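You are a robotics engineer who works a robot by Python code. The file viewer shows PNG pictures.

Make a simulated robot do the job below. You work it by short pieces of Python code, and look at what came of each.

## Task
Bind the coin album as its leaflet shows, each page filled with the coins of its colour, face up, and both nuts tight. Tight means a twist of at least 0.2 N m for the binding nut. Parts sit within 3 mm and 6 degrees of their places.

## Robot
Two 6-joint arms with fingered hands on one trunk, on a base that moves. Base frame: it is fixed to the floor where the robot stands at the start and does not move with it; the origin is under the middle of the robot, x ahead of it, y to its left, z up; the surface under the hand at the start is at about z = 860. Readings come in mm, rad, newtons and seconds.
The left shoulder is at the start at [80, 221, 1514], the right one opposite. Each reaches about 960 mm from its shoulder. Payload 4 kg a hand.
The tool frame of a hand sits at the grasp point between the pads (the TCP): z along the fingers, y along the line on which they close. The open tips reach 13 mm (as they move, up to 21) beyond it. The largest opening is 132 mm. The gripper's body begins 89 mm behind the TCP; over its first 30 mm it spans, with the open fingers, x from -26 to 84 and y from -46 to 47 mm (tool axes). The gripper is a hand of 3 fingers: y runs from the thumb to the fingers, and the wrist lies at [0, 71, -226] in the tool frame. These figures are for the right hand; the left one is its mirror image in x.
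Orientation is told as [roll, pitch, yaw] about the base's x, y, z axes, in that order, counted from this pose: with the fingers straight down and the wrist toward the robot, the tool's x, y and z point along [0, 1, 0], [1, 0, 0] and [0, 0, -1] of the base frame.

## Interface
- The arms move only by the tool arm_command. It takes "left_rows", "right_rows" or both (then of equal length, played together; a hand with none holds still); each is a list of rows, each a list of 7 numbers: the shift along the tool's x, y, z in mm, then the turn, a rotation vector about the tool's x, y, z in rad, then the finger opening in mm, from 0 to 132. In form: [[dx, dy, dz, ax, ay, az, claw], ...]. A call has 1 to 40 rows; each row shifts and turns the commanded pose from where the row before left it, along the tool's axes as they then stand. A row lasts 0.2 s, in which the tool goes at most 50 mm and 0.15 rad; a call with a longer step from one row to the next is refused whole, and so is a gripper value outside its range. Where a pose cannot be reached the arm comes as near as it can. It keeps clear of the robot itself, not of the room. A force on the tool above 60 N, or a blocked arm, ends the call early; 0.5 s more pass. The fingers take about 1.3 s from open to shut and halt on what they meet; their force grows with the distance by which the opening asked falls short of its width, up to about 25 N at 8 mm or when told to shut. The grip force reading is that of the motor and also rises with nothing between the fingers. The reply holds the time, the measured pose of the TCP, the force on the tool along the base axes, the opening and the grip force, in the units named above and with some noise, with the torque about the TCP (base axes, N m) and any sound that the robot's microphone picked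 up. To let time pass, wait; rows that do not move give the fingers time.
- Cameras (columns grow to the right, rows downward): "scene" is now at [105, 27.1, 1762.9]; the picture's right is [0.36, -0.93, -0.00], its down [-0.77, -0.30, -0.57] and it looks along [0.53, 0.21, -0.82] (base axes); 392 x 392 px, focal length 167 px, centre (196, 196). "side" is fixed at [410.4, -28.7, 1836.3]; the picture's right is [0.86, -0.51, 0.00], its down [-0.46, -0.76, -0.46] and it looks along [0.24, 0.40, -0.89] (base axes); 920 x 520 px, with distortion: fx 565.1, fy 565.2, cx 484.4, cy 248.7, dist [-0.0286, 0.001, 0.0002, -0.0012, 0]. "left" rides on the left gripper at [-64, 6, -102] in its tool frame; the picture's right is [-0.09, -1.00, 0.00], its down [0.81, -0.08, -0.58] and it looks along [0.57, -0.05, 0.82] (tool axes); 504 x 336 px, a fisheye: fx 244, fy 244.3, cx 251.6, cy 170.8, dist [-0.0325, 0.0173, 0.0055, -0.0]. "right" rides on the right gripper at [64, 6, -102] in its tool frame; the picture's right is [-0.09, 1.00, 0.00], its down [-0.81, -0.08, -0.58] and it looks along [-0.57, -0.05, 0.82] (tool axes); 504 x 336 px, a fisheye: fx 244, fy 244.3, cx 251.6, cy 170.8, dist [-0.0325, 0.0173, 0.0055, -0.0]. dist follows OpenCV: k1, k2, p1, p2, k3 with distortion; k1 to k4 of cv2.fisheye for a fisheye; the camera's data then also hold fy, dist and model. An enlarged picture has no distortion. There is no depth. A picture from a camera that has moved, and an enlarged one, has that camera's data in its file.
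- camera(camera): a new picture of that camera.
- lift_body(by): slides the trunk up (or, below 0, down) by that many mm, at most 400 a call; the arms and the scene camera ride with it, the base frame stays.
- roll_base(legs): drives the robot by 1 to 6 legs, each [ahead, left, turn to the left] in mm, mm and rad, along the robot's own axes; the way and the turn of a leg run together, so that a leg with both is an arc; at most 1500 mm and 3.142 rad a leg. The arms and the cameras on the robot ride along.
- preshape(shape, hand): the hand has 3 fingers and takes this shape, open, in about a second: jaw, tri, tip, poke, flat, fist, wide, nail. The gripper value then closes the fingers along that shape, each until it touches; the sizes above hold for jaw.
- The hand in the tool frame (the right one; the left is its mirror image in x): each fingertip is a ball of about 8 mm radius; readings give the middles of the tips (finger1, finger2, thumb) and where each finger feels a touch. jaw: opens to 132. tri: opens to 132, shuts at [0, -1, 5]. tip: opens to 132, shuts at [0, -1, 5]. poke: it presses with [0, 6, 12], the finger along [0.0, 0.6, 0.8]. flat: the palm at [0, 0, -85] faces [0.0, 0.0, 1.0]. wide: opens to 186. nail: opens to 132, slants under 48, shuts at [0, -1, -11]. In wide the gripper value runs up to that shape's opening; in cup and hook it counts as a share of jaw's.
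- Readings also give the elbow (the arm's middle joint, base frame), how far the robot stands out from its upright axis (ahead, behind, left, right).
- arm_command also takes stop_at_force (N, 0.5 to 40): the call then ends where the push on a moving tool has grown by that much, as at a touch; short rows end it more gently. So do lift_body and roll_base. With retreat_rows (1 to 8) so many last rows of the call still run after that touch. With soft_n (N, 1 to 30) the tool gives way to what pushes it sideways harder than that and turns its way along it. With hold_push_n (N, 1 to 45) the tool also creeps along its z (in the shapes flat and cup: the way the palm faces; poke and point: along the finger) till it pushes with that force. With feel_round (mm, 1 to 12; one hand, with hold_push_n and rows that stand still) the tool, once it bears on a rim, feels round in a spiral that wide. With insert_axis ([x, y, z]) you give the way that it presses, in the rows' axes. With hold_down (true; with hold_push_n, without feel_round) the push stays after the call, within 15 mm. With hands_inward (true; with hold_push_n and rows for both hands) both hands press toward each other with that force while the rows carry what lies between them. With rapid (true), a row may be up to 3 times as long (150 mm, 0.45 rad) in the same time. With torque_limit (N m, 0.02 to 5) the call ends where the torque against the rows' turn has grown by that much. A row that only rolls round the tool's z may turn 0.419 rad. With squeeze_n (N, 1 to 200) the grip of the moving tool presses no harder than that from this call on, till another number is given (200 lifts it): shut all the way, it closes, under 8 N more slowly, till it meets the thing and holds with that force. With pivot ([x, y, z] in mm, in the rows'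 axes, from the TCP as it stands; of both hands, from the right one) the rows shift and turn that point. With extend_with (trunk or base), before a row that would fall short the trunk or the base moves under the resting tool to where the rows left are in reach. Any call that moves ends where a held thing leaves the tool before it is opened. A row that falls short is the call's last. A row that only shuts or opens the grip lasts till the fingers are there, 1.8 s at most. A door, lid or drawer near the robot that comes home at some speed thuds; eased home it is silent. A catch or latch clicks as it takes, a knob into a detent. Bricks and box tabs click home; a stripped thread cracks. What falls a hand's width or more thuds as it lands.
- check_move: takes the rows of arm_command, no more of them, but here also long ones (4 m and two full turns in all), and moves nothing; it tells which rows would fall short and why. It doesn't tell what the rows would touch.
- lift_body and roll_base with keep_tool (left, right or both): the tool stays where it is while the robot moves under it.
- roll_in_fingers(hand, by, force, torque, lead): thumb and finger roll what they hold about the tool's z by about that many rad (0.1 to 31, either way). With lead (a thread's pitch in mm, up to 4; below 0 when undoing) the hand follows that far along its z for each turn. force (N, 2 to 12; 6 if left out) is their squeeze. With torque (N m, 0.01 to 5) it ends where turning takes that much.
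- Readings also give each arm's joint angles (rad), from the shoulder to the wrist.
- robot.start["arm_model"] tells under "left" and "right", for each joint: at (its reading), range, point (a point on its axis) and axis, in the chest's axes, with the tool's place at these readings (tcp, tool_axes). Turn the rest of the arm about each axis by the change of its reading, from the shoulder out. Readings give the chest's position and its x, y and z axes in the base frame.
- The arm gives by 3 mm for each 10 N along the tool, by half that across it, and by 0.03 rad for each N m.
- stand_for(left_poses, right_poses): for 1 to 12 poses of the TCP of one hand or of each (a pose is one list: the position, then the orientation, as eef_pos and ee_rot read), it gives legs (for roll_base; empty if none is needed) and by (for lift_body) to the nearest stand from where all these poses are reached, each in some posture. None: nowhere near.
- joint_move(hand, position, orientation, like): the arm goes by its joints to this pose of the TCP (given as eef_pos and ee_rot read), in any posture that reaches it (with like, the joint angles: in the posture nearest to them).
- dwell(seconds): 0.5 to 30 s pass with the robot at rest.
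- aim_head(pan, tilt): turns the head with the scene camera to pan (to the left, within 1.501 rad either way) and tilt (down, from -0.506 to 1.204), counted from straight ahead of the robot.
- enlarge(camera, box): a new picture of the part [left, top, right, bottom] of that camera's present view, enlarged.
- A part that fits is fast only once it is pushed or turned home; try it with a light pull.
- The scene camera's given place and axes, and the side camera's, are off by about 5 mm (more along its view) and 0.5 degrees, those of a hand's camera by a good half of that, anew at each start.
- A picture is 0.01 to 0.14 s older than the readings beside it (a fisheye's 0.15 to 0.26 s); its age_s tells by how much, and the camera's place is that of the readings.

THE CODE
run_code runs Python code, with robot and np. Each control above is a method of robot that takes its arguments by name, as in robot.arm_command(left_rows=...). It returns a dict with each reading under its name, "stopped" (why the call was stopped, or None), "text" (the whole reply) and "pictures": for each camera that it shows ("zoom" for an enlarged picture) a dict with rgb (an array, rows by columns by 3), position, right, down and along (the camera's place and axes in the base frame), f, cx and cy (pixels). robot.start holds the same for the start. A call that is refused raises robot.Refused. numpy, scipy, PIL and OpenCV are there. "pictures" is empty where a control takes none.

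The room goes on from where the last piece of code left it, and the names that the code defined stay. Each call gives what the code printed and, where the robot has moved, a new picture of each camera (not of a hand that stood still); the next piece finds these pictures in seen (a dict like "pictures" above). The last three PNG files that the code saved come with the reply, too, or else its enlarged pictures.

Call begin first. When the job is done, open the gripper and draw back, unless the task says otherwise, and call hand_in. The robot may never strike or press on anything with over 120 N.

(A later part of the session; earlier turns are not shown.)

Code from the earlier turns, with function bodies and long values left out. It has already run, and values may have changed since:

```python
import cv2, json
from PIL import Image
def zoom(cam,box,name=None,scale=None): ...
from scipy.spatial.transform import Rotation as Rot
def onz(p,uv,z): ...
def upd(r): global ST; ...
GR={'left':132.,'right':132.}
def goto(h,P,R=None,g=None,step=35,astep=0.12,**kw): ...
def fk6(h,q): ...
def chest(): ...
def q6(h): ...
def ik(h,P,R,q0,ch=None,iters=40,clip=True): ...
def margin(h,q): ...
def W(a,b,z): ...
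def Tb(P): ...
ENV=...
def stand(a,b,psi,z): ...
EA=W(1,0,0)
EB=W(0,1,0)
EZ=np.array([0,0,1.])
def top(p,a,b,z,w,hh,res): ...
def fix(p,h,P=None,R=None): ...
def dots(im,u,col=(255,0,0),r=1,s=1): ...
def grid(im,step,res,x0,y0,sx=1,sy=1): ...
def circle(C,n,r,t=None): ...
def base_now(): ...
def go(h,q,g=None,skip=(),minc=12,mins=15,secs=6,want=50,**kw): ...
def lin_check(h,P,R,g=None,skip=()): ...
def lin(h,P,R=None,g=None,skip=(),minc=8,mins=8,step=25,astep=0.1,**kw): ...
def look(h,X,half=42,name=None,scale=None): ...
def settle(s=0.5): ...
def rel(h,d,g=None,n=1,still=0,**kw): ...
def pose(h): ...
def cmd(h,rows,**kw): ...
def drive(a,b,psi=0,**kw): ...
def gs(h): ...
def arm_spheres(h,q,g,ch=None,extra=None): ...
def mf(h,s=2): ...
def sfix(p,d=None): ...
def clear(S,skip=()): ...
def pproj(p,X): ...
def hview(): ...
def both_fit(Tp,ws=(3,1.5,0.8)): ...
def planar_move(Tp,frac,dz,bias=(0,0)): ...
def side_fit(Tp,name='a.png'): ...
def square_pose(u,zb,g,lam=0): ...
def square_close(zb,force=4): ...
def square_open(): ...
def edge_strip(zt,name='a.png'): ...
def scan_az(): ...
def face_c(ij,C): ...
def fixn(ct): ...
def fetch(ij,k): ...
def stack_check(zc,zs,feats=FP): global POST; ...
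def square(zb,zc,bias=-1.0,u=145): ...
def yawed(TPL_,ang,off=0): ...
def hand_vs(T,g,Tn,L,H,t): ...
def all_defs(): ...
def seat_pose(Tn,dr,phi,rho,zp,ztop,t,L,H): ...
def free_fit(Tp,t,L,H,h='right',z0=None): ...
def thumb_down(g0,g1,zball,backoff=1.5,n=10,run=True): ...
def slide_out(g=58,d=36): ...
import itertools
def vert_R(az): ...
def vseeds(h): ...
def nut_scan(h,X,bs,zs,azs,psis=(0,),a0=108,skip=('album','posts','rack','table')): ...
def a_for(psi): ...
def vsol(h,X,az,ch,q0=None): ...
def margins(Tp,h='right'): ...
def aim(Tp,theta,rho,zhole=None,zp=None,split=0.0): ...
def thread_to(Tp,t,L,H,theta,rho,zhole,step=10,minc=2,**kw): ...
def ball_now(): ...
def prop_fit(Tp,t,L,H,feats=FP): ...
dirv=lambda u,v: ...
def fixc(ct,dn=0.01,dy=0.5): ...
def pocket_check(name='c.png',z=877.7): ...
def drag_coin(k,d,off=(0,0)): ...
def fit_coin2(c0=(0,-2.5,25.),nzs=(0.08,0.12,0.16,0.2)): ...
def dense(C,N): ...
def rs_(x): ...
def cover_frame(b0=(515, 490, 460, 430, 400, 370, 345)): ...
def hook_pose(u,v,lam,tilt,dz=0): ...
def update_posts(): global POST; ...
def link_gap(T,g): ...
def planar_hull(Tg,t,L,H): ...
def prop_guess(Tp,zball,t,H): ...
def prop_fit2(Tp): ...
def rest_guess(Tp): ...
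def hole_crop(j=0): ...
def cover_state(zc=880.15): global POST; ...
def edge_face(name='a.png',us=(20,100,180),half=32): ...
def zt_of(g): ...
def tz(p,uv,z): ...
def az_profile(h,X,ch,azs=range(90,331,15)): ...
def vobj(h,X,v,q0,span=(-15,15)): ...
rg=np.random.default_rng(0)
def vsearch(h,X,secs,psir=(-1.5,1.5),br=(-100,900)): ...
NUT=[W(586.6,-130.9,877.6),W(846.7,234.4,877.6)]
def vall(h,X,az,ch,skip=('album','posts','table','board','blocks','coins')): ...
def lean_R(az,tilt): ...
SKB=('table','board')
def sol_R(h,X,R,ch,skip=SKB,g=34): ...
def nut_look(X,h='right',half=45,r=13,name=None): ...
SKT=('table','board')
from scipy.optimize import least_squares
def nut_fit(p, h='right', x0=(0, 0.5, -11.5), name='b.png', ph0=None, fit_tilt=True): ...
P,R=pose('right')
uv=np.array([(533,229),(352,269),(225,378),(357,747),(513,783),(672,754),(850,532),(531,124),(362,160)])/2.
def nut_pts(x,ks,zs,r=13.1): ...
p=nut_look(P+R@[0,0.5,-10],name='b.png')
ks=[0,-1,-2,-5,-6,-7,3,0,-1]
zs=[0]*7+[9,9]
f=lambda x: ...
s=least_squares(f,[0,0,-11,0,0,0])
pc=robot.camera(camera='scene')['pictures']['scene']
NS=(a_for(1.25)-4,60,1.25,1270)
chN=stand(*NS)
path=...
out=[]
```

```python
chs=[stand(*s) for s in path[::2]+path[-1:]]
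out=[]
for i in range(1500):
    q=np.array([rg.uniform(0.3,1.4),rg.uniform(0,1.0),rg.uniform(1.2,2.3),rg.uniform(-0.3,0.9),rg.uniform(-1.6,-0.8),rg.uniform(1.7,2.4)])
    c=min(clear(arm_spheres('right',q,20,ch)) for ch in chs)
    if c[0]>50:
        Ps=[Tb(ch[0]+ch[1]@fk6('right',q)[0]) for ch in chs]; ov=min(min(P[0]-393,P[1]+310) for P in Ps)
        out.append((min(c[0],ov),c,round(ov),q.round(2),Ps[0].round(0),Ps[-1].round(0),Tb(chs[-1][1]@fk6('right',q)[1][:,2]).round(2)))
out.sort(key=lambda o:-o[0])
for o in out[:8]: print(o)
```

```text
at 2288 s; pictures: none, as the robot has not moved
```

```python
out=[]
for i in range(1500):
    q=np.array([rg.uniform(-0.5,1.5),rg.uniform(-0.3,1.3),rg.uniform(0.8,2.4),rg.uniform(-0.3,0.9),rg.uniform(-1.7,0),rg.uniform(1.7,2.4)])
    cs=[clear(arm_spheres('right',q,20,ch)) for ch in chs]; c=min(cs)
    Ps=[Tb(ch[0]+ch[1]@fk6('right',q)[0]) for ch in chs]; ov=min(min(P[0]-393,P[1]+310) for P in Ps)
    out.append((c[0]+min(ov,0)*0.3,c,round(ov),q.round(2),Ps[0].round(0),Ps[-1].round(0),Tb(chs[-1][1]@fk6('right',q)[1][:,2]).round(2)))
out.sort(key=lambda o:-o[0])
for o in out[:8]: print(o)
```

```text
(np.float64(146.7938579453482), (163.9, 'leaflet'), -57, array([-0.45,  1.17,  2.23,  0.04, -0.47,  1.95]), array([ 568.,  226., 1848.]), array([ 336.,  458., 1710.]), array([0.52, 0.48, 0.71]))
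(np.float64(146.73819218257125), (162.2, 'strut'), -52, array([-0.35,  1.19,  2.17,  0.61, -0.01,  2.  ]), array([ 537.,  210., 1878.]), array([ 341.,  424., 1740.]), array([0.31, 0.39, 0.87]))
(130.2, (130.2, 'strut'), 0, array([-0.22,  1.22,  1.95,  0.59, -0.23,  1.79]), array([ 673.,  201., 1872.]), array([ 393.,  549., 1734.]), array([0.4 , 0.54, 0.74]))
(np.float64(129.31588674503698), (133.2, 'strut'), -13, array([-0.3 ,  1.07,  2.14,  0.21, -0.19,  2.  ]), array([ 626.,  199., 1819.]), array([ 380.,  504., 1681.]), array([0.49, 0.46, 0.74]))
(np.float64(116.20434015813953), (126.6, 'shelf'), -35, array([-0.46,  1.19,  2.31, -0.15, -1.05,  2.06]), array([ 628.,  223., 1774.]), array([ 358.,  513., 1636.]), array([0.59, 0.72, 0.36]))
(113.6, (113.6, 'strut'), 9, array([-0.18,  1.18,  2.39,  0.18, -0.2 ,  2.15]), array([ 453.,  118., 1858.]), array([ 402.,  314., 1720.]), array([0.47, 0.18, 0.87]))
(np.float64(107.42189756609679), (114.1, 'shelf'), -22, array([-0.24,  1.1 ,  2.03,  0.86, -0.03,  1.97]), array([ 662.,  221., 1833.]), array([ 371.,  545., 1695.]), array([0.23, 0.61, 0.76]))
(np.float64(101.06520649385898), (125.8, 'strut'), -82, array([-0.27,  0.92,  2.31,  0.8 , -0.12,  2.33]), array([ 585.,  259., 1774.]), array([ 311.,  483., 1636.]), array([-0.03,  0.64,  0.77]))
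at 2288 s; pictures: none, as the robot has not moved
```

```python
def set_down(zs=868.6):
    P,R=pose('right'); rel('right',[0,0,zs+6-P[2]],n=max(2,int((P[2]-zs)/8)),stop_at_force=3); settle()
    rel('right',[0,0,-10],n=10,stop_at_force=1.5); settle(); print(Tb(pose('right')[0]),mf('right',1)); gs('right')
    cmd('right',[[0,0,0,0,0,0,g] for g in(22,28,34,38,38)]); settle(); rel('right',[0,0,40],n=5); settle()
set_down()
P,R=pose('right'); p=nut_look(np.array([*P[:2],877.6]),name='b.png')
print(lin('right',P+[0,0,50]-EA*30,None,38,skip=SKB))
```

```text
STOPPED stopped in row 10 (right hand): the force on the tool changed by as much as was asked; the commanded pose now lies on the row's line, as far along as the tool got
[843.427 100.871 867.8  ] [-0.06  -0.171  0.09 ]
w 17.3 g 4.8 tips [[12.4, 17.3, -10.7], [-11.6, 15.5, -12.3], [0.2, -18.5, -12.0]] touch [[7.0, 13.2, -10.9], [-6.3, 10.6, -11.2], [-0.3, -10.3, -12.1]] F [0.8, -0.8, 0.3]
((20.9, 'blocks'), 375.1, 0.43)
at 2302 s; pictures: scene, right, side, b.png
```

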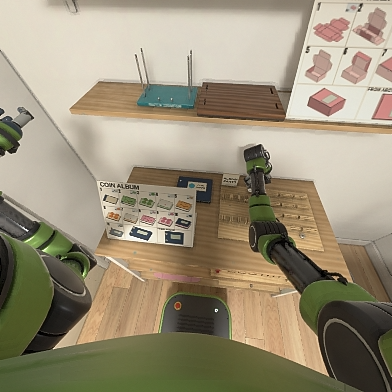

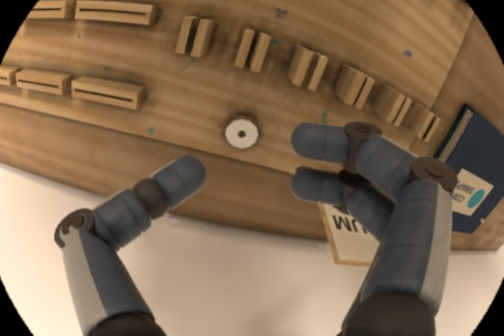

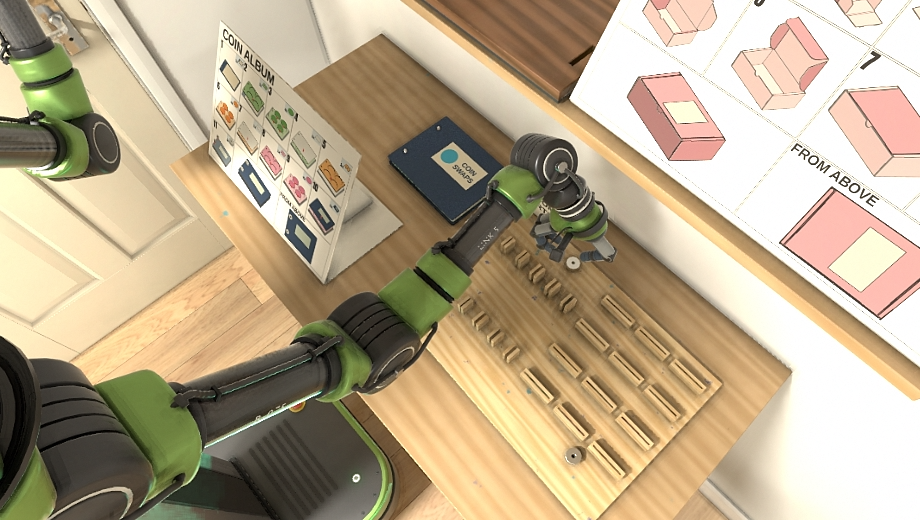

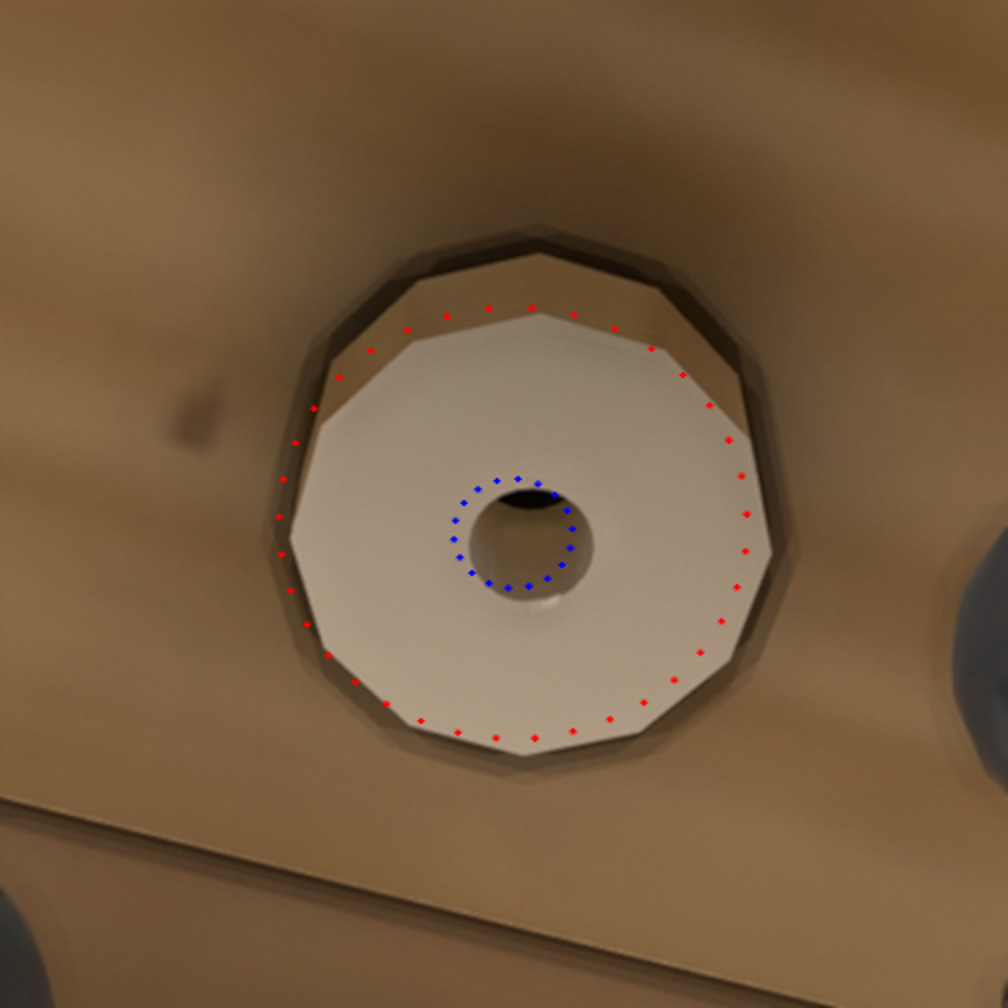

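```python
NUT[1]=onz(p,np.array([531,545])/2.,877.6)[0]; print(Tb(NUT[1]))
ENV['blocks']=([606,45,860],[797,272,894])
qh=q6('right')
for a_,b_,z_ in [(565,230,868.6),(565,180,868.6),(565,130,868.6),(480,300,860),(480,250,860),(580,320,860),(560,320,860)]:
    X=W(a_,b_,z_+5); s=''
    for zt_ in(1270,1400):
      for az in(240,255,270):
        q,e=ik('right',X,vert_R(az),(0.6,1.0,0.8,0.6,-1.45,2.1),stand(NS[0],60,1.25,zt_)); s+=' %d:%s'%(az,'--' if e>2e-3 else '%.2f/%d'%(margin('right',q),clear(arm_spheres('right',q,38,stand(NS[0],60,1.25,zt_)),SKT)[0]))
      s+=' |'
    for az in(100,130):
        q,e=ik('right',X,vert_R(az),qh); s+=' '+str('--' if e>2e-3 else (round(margin('right',q),2),clear(arm_spheres('right',q,38),SKT)))
    print(a_,b_,s)
pt=fix(zoom('side',[360,200,620,480]),'side') if False else sfix(zoom('side',[330,200,760,443]))
Image.fromarray(grid(top(pt,650,150,868.6,1100,900,0.45),50,0.45,-150,-650)).save('a.png')
```

```text
[843.425 101.955 877.6  ]
565 230  240:0.06/10 255:0.09/20 270:0.06/18 | 240:0.34/10 255:0.37/20 270:0.41/18 | (0.05, (24.0, 'blocks')) (0.37, (4.9, 'blocks'))
565 180  240:0.02/10 255:0.06/20 270:-- | 240:0.31/10 255:0.34/20 270:0.30/18 | (0.13, (24.0, 'blocks')) (0.45, (4.9, 'blocks'))
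565 130  240:0.00/10 255:0.02/20 270:-- | 240:0.30/10 255:0.33/20 270:0.19/18 | (0.2, (24.0, 'blocks')) (0.53, (4.9, 'blocks'))
480 300  240:-- 255:0.03/32 270:0.06/34 | 240:0.02/37 255:0.33/32 270:0.35/34 | -- (0.2, (49.9, 'leaflet'))
480 250  240:-- 255:-- 270:-- | 240:0.20/85 255:0.27/80 270:0.29/77 | -- (0.29, (83.4, 'blocks'))
580 320  240:0.13/24 255:0.26/16 270:0.21/7 | 240:0.23/24 255:0.53/16 270:0.55/7 | -- (0.3, (3.8, 'blocks'))
560 320  240:0.10/32 255:0.22/29 270:0.22/26 | 240:0.19/32 255:0.49/29 270:0.52/26 | -- (0.28, (11.2, 'blocks'))
at 2302 s; pictures: a.png
```

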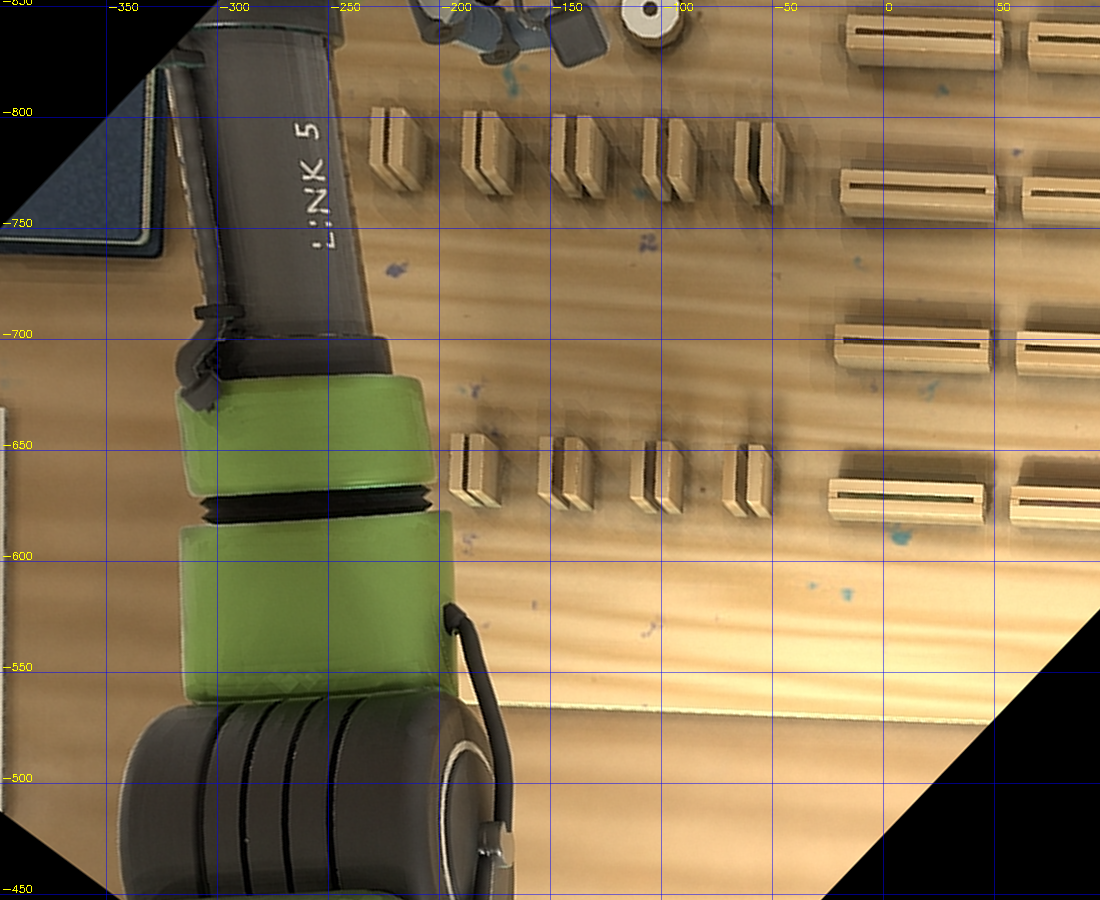

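```python
ENV['blocks']=([763,45,860],[798,272,894]); ENV['blocks1']=([618,45,860],[653,272,894]); ENV['coins']=([612,-200,860],[848,28,882])
def hole_fit(p,X,r=3.4,rad=6):
    # centre of the bore on the plane through X, by the contrast across its rim
    a_,b_,z_=Tb(X); res=0.1; n=int((rad+r+2)/res); im=top(p,a_,b_,z_,2*n+1,2*n+1,res).astype(np.float32).mean(2)
    yy,xx=np.mgrid[-50:51,-50:51]*res; d=np.hypot(xx,yy); K=((d>r+0.1)&(d<r+1.1)).astype(np.float32); K/=K.sum(); K2=((d<r-0.1)&(d>r-0.9)).astype(np.float32); K-=K2/K2.sum()
    s=cv2.filter2D(im,-1,K); s[:50]=s[-50:]=0; s[:,:50]=s[:,-50:]=0; j,i=np.unravel_index(s.argmax(),s.shape)
    return X-EB*(i-n)*res-EA*(j-n)*res,float(s.max())
def find_nut(X,name='b.png'):
    p=look('right',X,50); Y,s=hole_fit(p,X); im=p['rgb'].copy(); dots(im,pproj(p,circle(Y,EZ,13.3)[::2])); dots(im,pproj(p,circle(Y,EZ,3.4)[::4]),(0,0,255)); Image.fromarray(im).save(name); print('nut',Tb(Y).round(1),round(s,1)); return Y
R=vert_R(100); X=NUT[0]
print(lin('right',X+[0,0,80],R,38,skip=SKB,step=25))
print(lin('right',X+[0,0,25],R,38,skip=SKB,step=12)); settle()
NUT[0]=find_nut(X)
```

```text
((52.0, 'blocks'), 375.9, 0.36)
((15.9, 'coins'), 388.4, 0.43)
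nut [ 586.7 -131.7  877.6] 26.4
at 2307 s; pictures: scene, right, side, b.png
```

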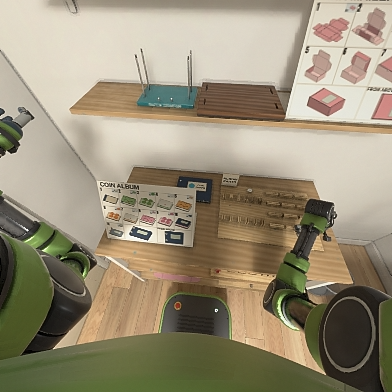

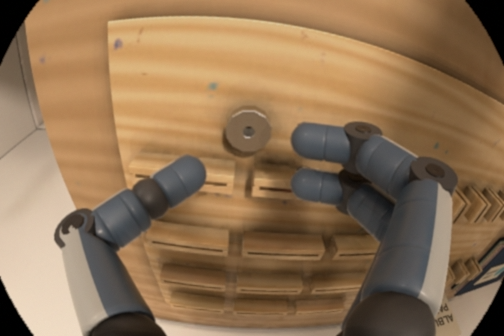

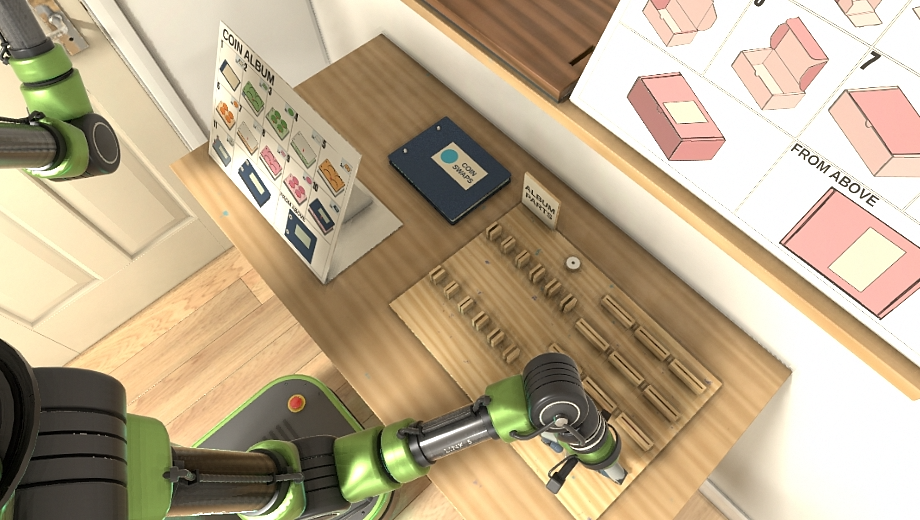

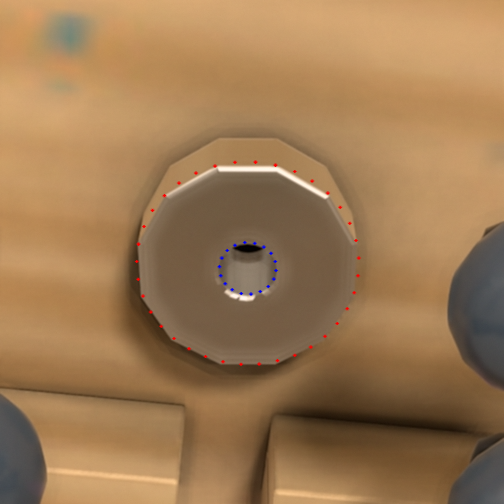

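```python
def pick_nut(X,zs=868.6,name='a.png'):
    R=pose('right')[1]; goto('right',X+[0,0,-1]-R[:,1]*0.8,R,38,step=5,stop_at_force=2); settle()
    rel('right',[0,0,-14],n=14,stop_at_force=2); settle(); print(Tb(pose('right')[0]).round(1),mf('right',1)); gs('right')
    if pose('right')[0][2]>zs+3.5: raise Exception('stopped high')
    cmd('right',[[0,0,0,0,0,0,38]]*2,hold_push_n=3)
    cmd('right',[[0,0,0,0,0,0,0]]*2,hold_push_n=3,squeeze_n=5); settle(); gs('right')
    rel('right',[0,0,16],n=2); settle(); gs('right')
    P,R=pose('right'); nut_look(P+R@[0.6,1,-12],r=13.3,name=name)
pick_nut(NUT[0])
```

```text
STOPPED stopped in row 11 (right hand): the force on the tool changed by as much as was asked; the commanded pose now lies on the row's line, as far along as the tool got
[ 586.6 -131.3  867.9] [-0.286  0.847  1.62 ]
w 37.7 g 0.1 tips [[12.4, 27.2, -11.8], [-12.6, 26.4, -10.9], [-0.2, -28.2, -12.0]] touch [None, None, [-1.3, -28.7, -0.9]] F [-0.7, 1.0, 1.8]
w 18.4 g 5.4 tips [[11.9, 16.1, -10.9], [-12.1, 15.6, -11.3], [0.3, -19.0, -12.5]] touch [[7.8, 11.3, -10.6], [-6.6, 11.8, -11.2], [-0.4, -14.2, -8.8]] F [0.9, -0.6, 2.0]
w 18.2 g 5.2 tips [[11.9, 16.1, -10.9], [-12.1, 15.6, -11.3], [0.1, -18.1, -11.9]] touch [[8.0, 11.1, -10.0], [-6.4, 11.5, -10.9], [-1.2, -11.5, -12.4]] F [0.8, -0.2, 0.0]
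at 2318 s; pictures: scene, right, side, a.png
```

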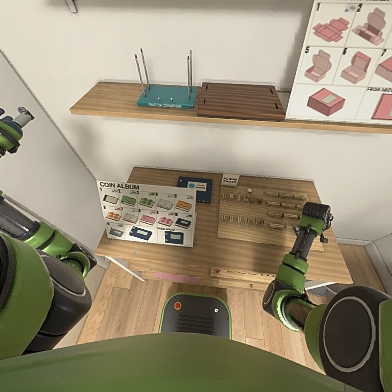

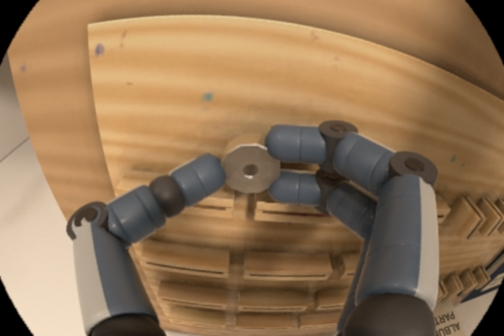

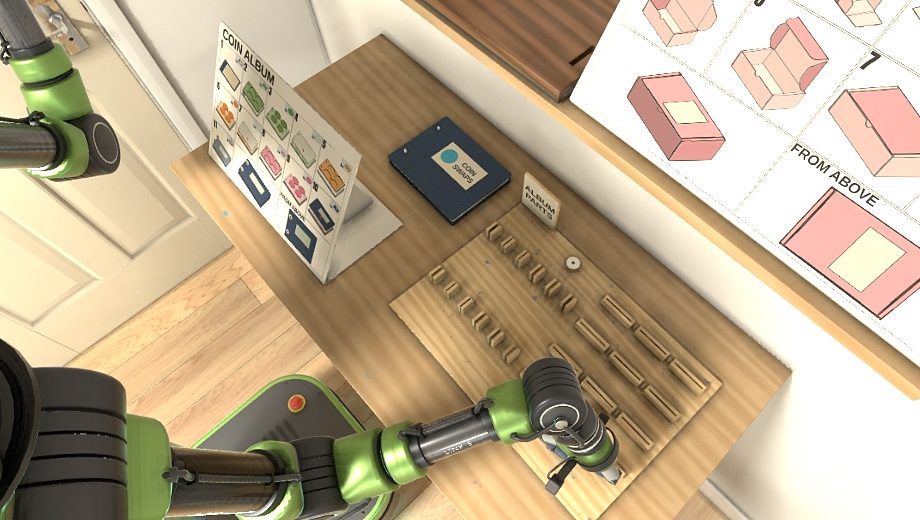

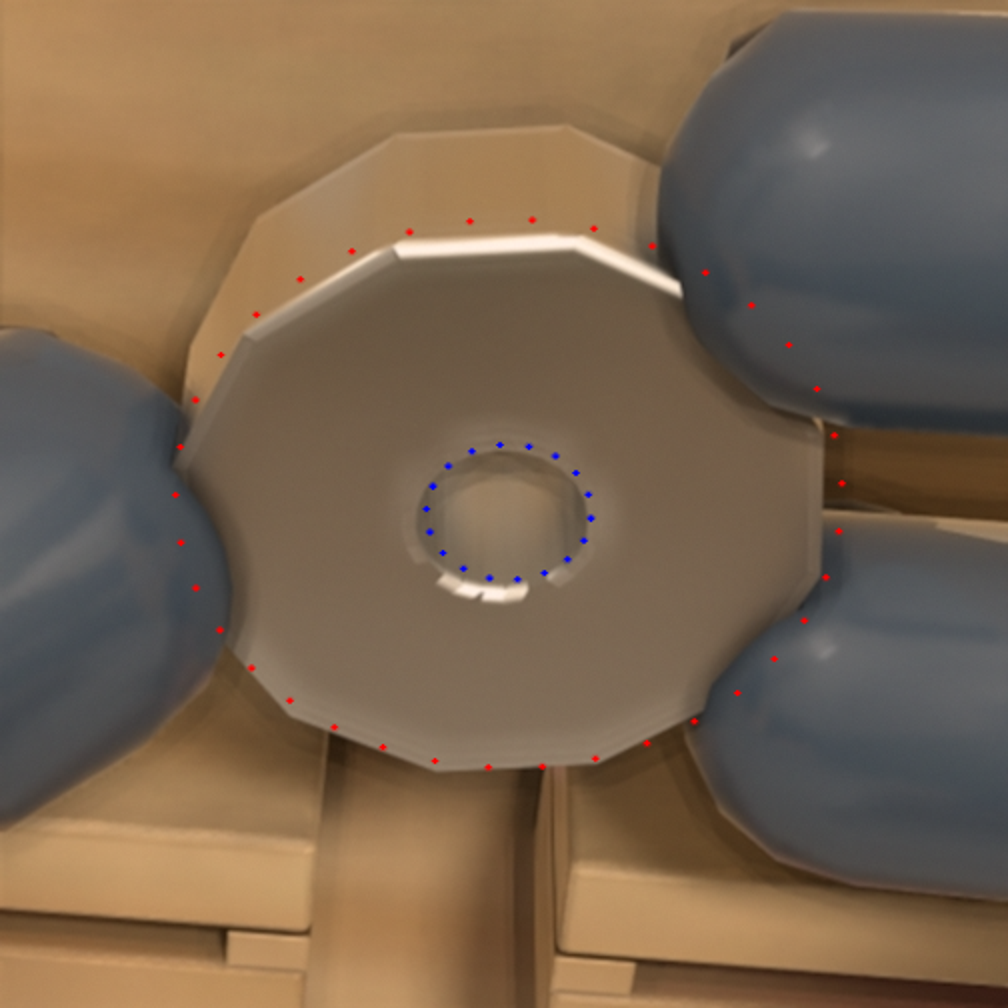

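```python
P,R=pose('right'); print(lin('right',[*P[:2],925],R,0,skip=SKB,minc=5,step=8))
print(lin('right',W(708,190,925),vert_R(108),0,skip=SKB,step=20)); gs('right')
print(lin_check('right',W(708,190,880),vert_R(108),38,SKB))
set_down()
P,R=pose('right'); NUT[0]=find_nut(np.array([*P[:2],877.6]))
```

```text
((8.8, 'coins'), 388.5, 0.47)
((17.9, 'blocks1'), 366.7, 0.23)
w 18.2 g 5.1 tips [[11.9, 16.1, -10.9], [-12.1, 15.6, -11.3], [0.1, -18.1, -11.9]] touch [[7.9, 11.0, -10.5], [-5.5, 12.6, -11.0], [-0.6, -11.3, -11.7]] F [-0.3, -0.2, 0.2]
((22.8, 'blocks1'), 366.9, 0.27)
STOPPED stopped in row 10 (right hand): the force on the tool changed by as much as was asked; the commanded pose now lies on the row's line, as far along as the tool got
[707.173 191.001 867.2  ] [ 0.106  0.058 -0.48 ]
w 17.7 g 5.4 tips [[11.9, 16.1, -10.9], [-11.7, 15.5, -10.5], [0.7, -18.5, -12.3]] touch [[7.6, 11.5, -11.0], [-5.9, 11.9, -11.4], [-0.8, -10.4, -12.5]] F [-0.3, -0.6, 0.0]
nut [705.8 191.7 877.6] 42.9
at 2336 s; pictures: scene, right, side, b.png
```

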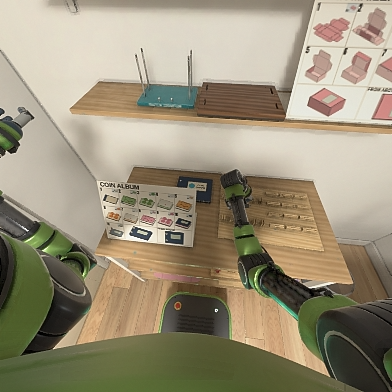

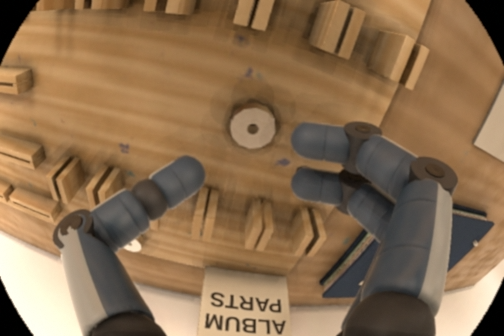

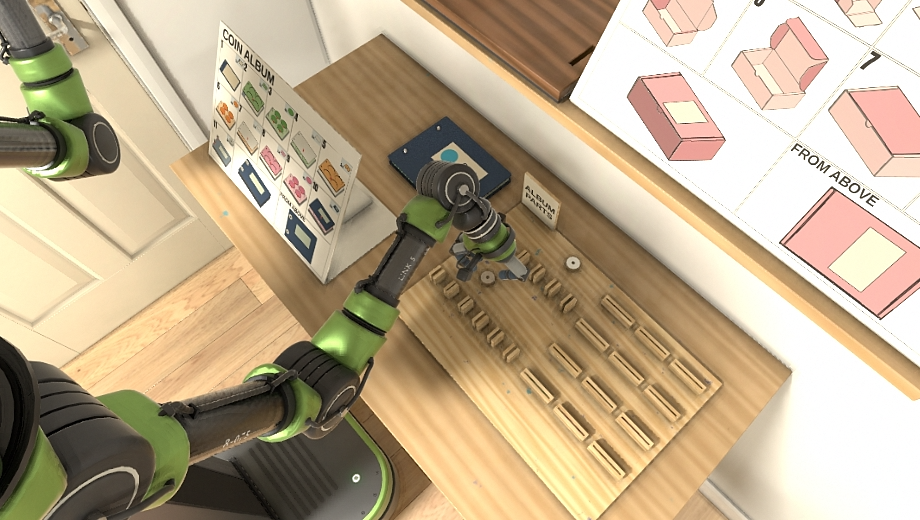

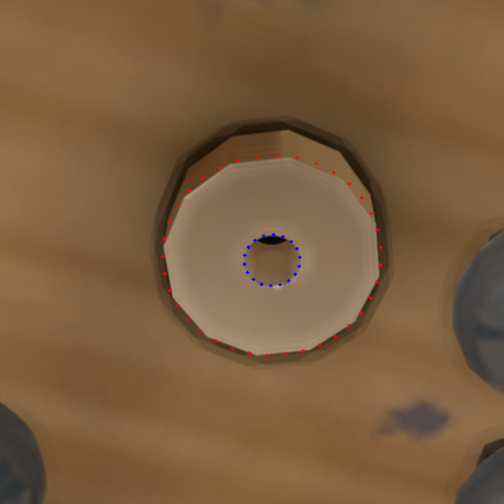

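```python
P,R=pose('right'); print(lin('right',P+[0,0,50]-EB*40,None,38,skip=SKB))
path=[(108-50*t,350-290*t,0,1408) for t in np.linspace(0,1,6)]+[(58,60,ps,1408) for ps in np.linspace(0,1.25,10)]+[(NS[0],60,1.25,1408)]
chs=[stand(*s) for s in path[::2]+path[-2:]]
out=[]
for i in range(2500):
    q=np.array([rg.uniform(-0.3,1.3),rg.uniform(-0.3,1.0),rg.uniform(1.2,2.3),rg.uniform(-0.3,0.9),rg.uniform(-1.7,-0.5),rg.uniform(1.7,2.4)])
    Pc=fk6('right',q)[0]
    if Pc[2]>0 or Pc[1]>-120: continue
    c=min(clear(arm_spheres('right',q,38,ch)) for ch in chs)
    out.append((c,q.round(2),Tb(chs[0][0]+chs[0][1]@Pc).round(0),Tb(chs[-1][0]+chs[-1][1]@Pc).round(0),Tb(chs[-1][1]@fk6('right',q)[1][:,2]).round(2)))
out.sort(key=lambda o:-o[0][0])
for o in out[:8]: print(o)
```

```text
((30.3, 'blocks1'), 367.6, 0.21)
((132.9, 'table'), array([ 1.26, -0.27,  2.21, -0.25, -0.61,  1.85]), array([ 215., -350., 1069.]), array([ 772.,  -60., 1069.]), array([ 0.63, -0.75, -0.2 ]))
((127.2, 'table'), array([ 1.28, -0.23,  2.2 ,  0.23, -0.5 ,  1.85]), array([ 278., -368., 1069.]), array([ 808.,   -5., 1069.]), array([ 0.78, -0.51, -0.37]))
((107.5, 'sign'), array([ 1.13, -0.04,  2.27,  0.22, -1.28,  1.87]), array([ 360., -328., 1050.]), array([ 796.,   85., 1050.]), array([ 0.62, -0.36, -0.69]))
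((107.2, 'blocks'), array([ 1.03, -0.24,  2.23,  0.8 , -0.76,  1.85]), array([ 485., -250., 1033.]), array([ 762.,  229., 1033.]), array([ 0.74,  0.21, -0.65]))
((102.5, 'sign'), array([ 1.22, -0.12,  2.2 ,  0.87, -1.03,  2.18]), array([ 456., -268., 1030.]), array([ 770.,  195., 1030.]), array([ 0.52,  0.33, -0.79]))
((101.6, 'leaflet'), array([ 0.77,  0.06,  2.27,  0.04, -1.59,  1.99]), array([ 467., -241., 1059.]), array([ 748.,  215., 1059.]), array([ 0.57, -0.33, -0.76]))
((100.1, 'blocks'), array([ 0.68, -0.27,  2.2 , -0.09, -0.86,  1.82]), array([ 474., -234., 1010.]), array([ 743.,  223., 1010.]), array([ 0.86, -0.26, -0.44]))
((99.8, 'leaflet'), array([ 0.9 ,  0.05,  2.19,  0.59, -1.11,  2.23]), array([ 560., -244., 1069.]), array([ 779.,  302., 1069.]), array([ 0.55,  0.26, -0.8 ]))
at 2337 s; pictures: scene, right, side
```

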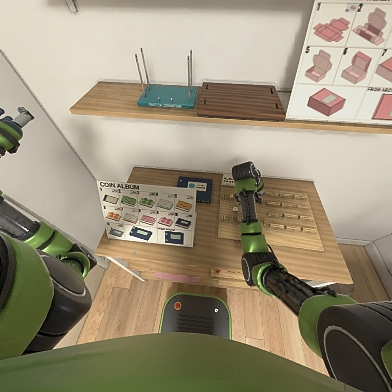

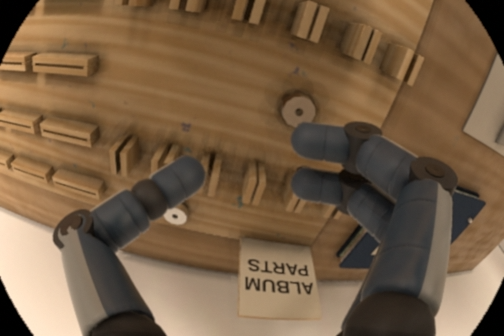

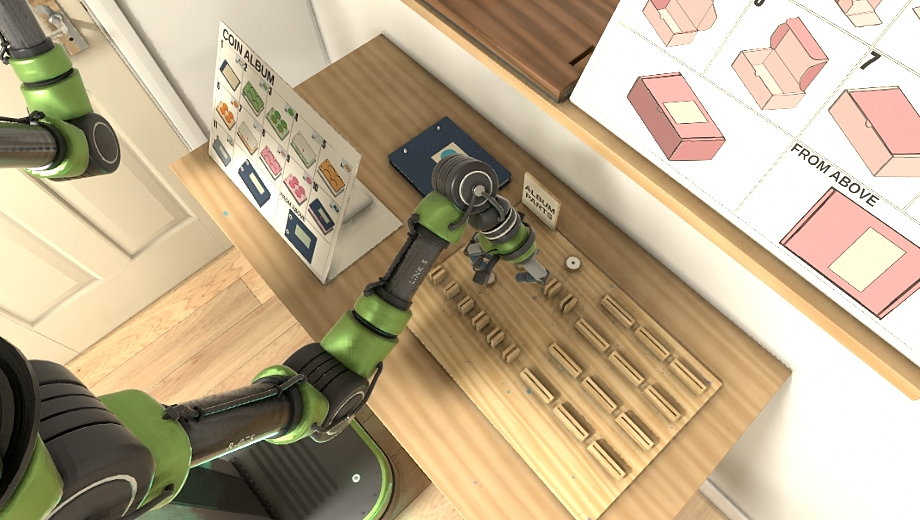

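```python
TRAV=np.array([0.9,0.05,2.19,0.59,-1.11,2.23])
print(go('right',TRAV,38,secs=10))
def drive_check(a_,b_,psi,n=8):
    p0,ps0=base_now(); z_=chest()[0][2]; out=[]
    for h in('left','right'):
        out.append(min(clear(arm_spheres(h,q6(h),GR[h],stand(p0[0]+(a_-p0[0])*t,p0[1]+(b_-p0[1])*t,ps0+(psi-ps0)*t,z_))) for t in np.linspace(0,1,n)))
    print('drive clearances',out)
    if min(out)[0]<40: raise Exception('too near')
drive_check(50,330,0); drive(50,330,0)
drive_check(50,230,0.45); drive(50,230,0.45)
def peek(pan=1.5,tilt=0.45):
    upd(robot.aim_head(pan=pan,tilt=tilt)); pc=robot.camera(camera='scene')['pictures']['scene']; Image.fromarray(pc['rgb']).resize((980,980),Image.BICUBIC).save('a.png'); return pc
pc=peek()
```

```text
((56.6, 'blocks'), 370.1, 0.2)
drive clearances [(113.6, 'shelf'), (176.7, 'table')]
base (array([  51.666,  331.101, 1408.81 ]), np.float64(-0.0003391930389331499)) [-23.6, 330.9, 0.222] None
drive clearances [(169.3, 'shelf'), (142.2, 'shelf')]
base (array([  71.694,  232.104, 1409.206]), np.float64(0.4509889254171382)) [18.9, 243.6, 0.677] None
at 2353 s; pictures: scene, right, left, side, a.png
```

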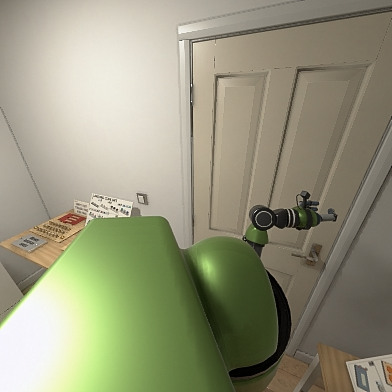

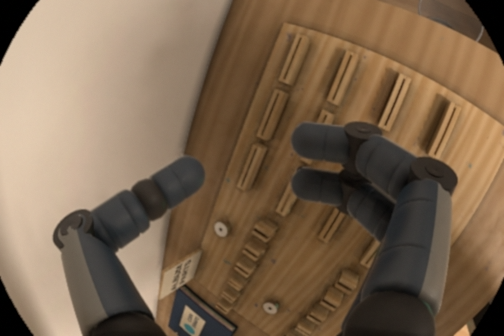

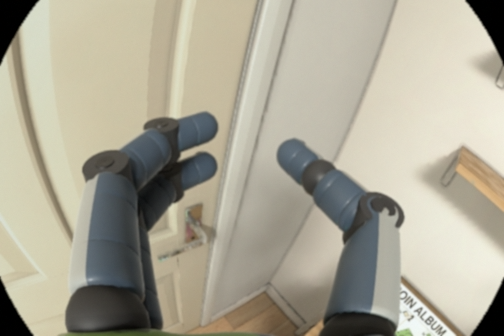

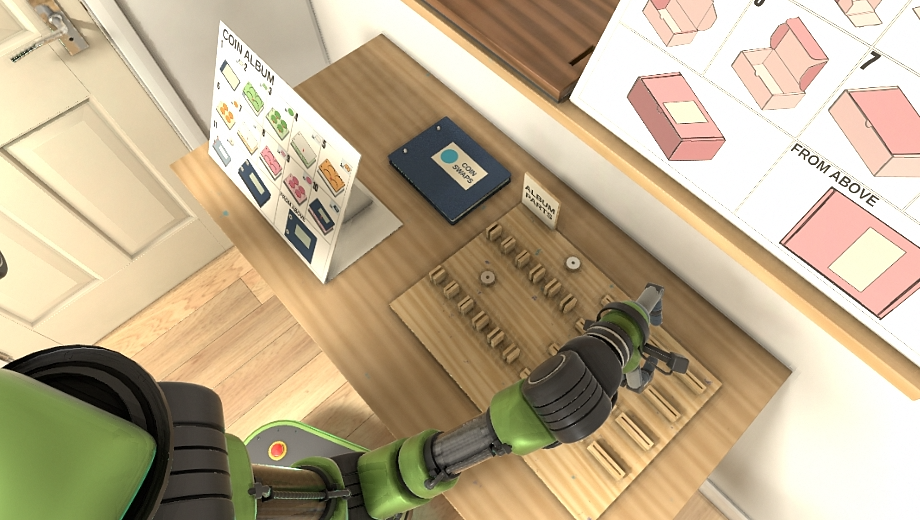

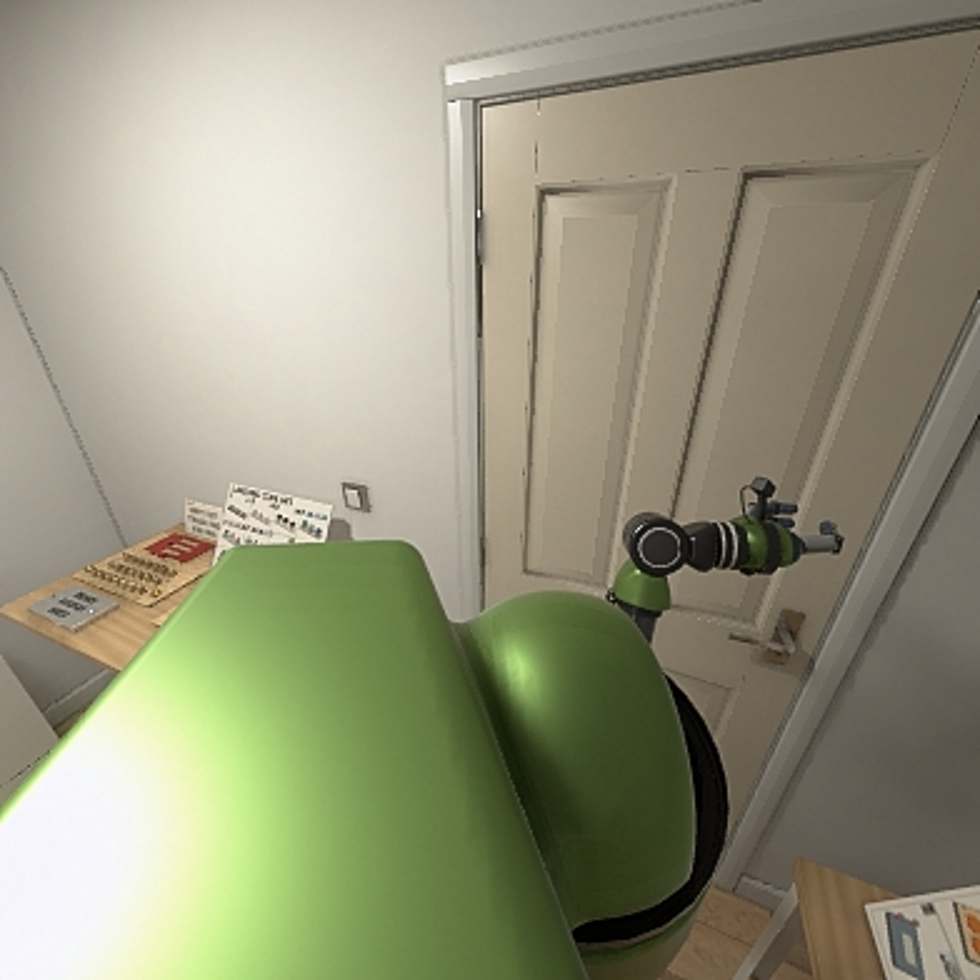

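```python
for uv_,z in[((0,612),860),((120,670),860),((180,525),860),((333,507),1140),((230,484),1140),((55,735),860),((0,660),860)]:
    print(uv_,Tb(onz(pc,np.array(uv_,float)/2.5,z)[0]).round(0))
p0,ps0=base_now(); drive_check(48,130,ps0); drive(48,130,ps0)
p0,ps0=base_now(); drive_check(p0[0],p0[1],0.85); drive(p0[0],p0[1],0.85)
pc=peek(1.3,0.45)
```

```text
(0, 612) [-1597.   678.   860.]
(120, 670) [-1047.   677.   860.]
(180, 525) [-1600.  1207.   860.]
(333, 507) [-739. 1146. 1140.]
(230, 484) [-1151.  1151.  1140.]
(55, 735) [-990.  522.  860.]
(0, 660) [-1362.   585.   860.]
drive clearances [(240.3, 'wallL'), (131.7, 'shelf')]
base (array([  50.254,  127.746, 1409.007]), np.float64(0.45205115204415103)) [22.6, 137.3, 0.68] None
drive clearances [(319.1, 'wallL'), (108.3, 'shelf')]
base (array([  49.154,  126.971, 1408.805]), np.float64(0.8625566275241205)) [23.1, 134.4, 1.091] None
at 2358 s; pictures: scene, right, left, side, a.png
```

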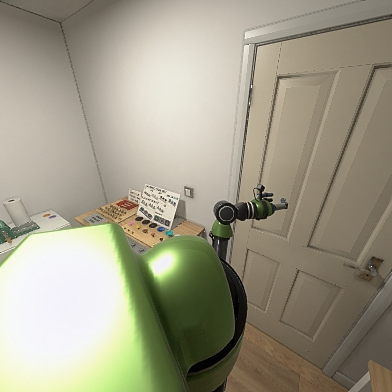

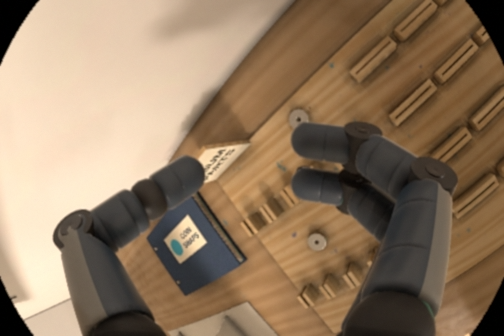

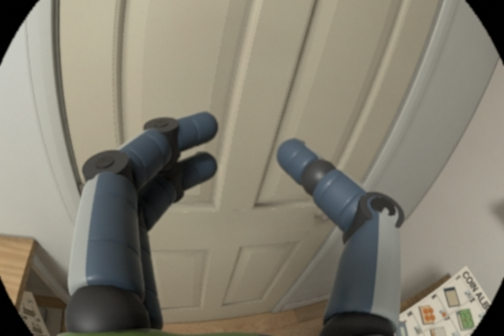

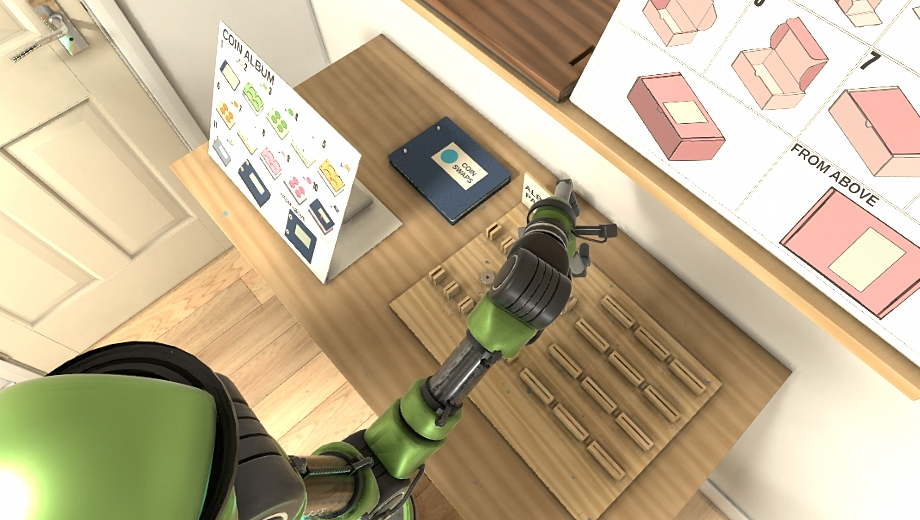

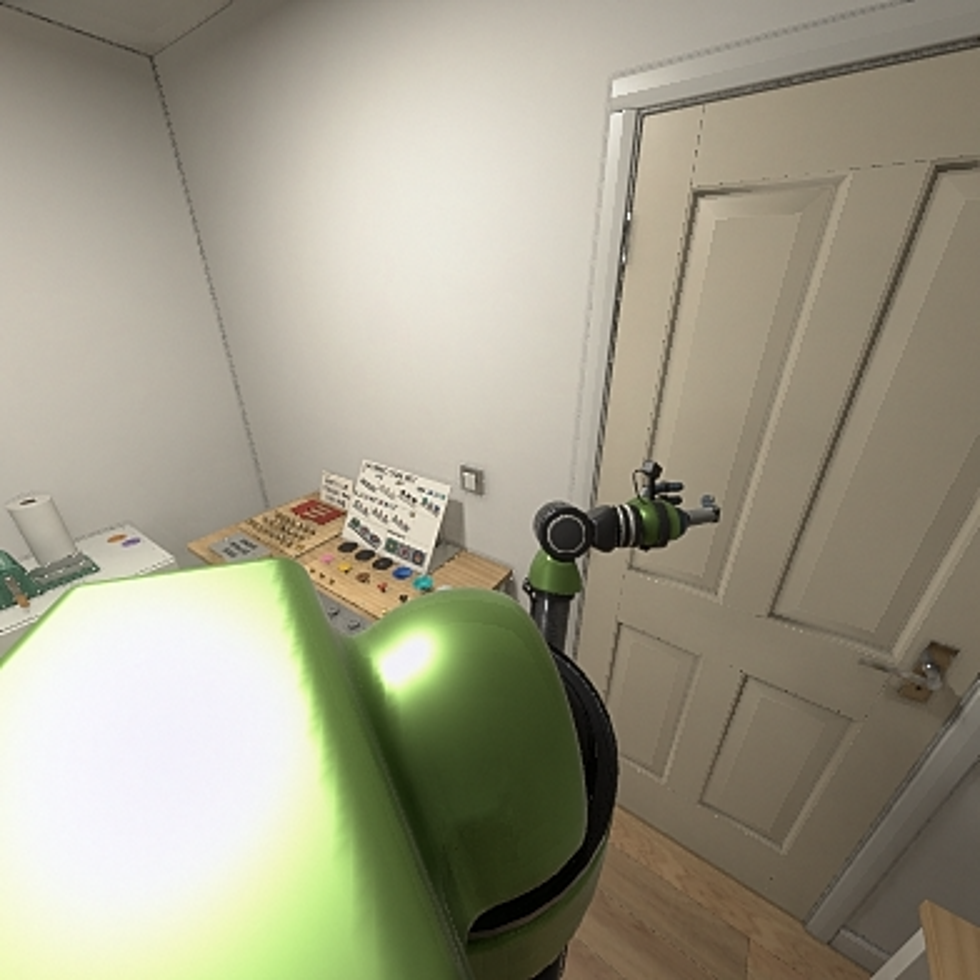

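```python
print(Tb(onz(pc,np.array([513,570.])/2.5,860)[0]).round(0))
ENV['table3']=([-1600,670,0],[-500,1240,960])
upd(robot.aim_head(pan=-0.75,tilt=0.85))
p0,ps0=base_now(); drive_check(50,60,ps0); drive(50,60,ps0)
p0,ps0=base_now(); drive_check(p0[0],p0[1],1.25); drive(p0[0],p0[1],1.25)
p0,ps0=base_now(); drive_check(72,62,ps0); drive(72,62,ps0)
```

```text
[-550. 1212.  860.]
drive clearances [(330.8, 'wallL'), (110.0, 'shelf')]
base (array([  51.417,   63.724, 1407.409]), np.float64(0.8624217365968891)) [35.7, 72.4, 1.091] None
drive clearances [(316.0, 'table3'), (90.9, 'leaflet')]
base (array([  51.792,   61.913, 1408.506]), np.float64(1.2448391494779887)) [39.1, 74.1, 1.476] None
drive clearances [(318.7, 'table3'), (96.2, 'leaflet')]
base (array([  70.958,   63.111, 1408.405]), np.float64(1.244540594627974)) [53.2, 77.2, 1.477] None
at 2365 s; pictures: scene, right, left, side
```

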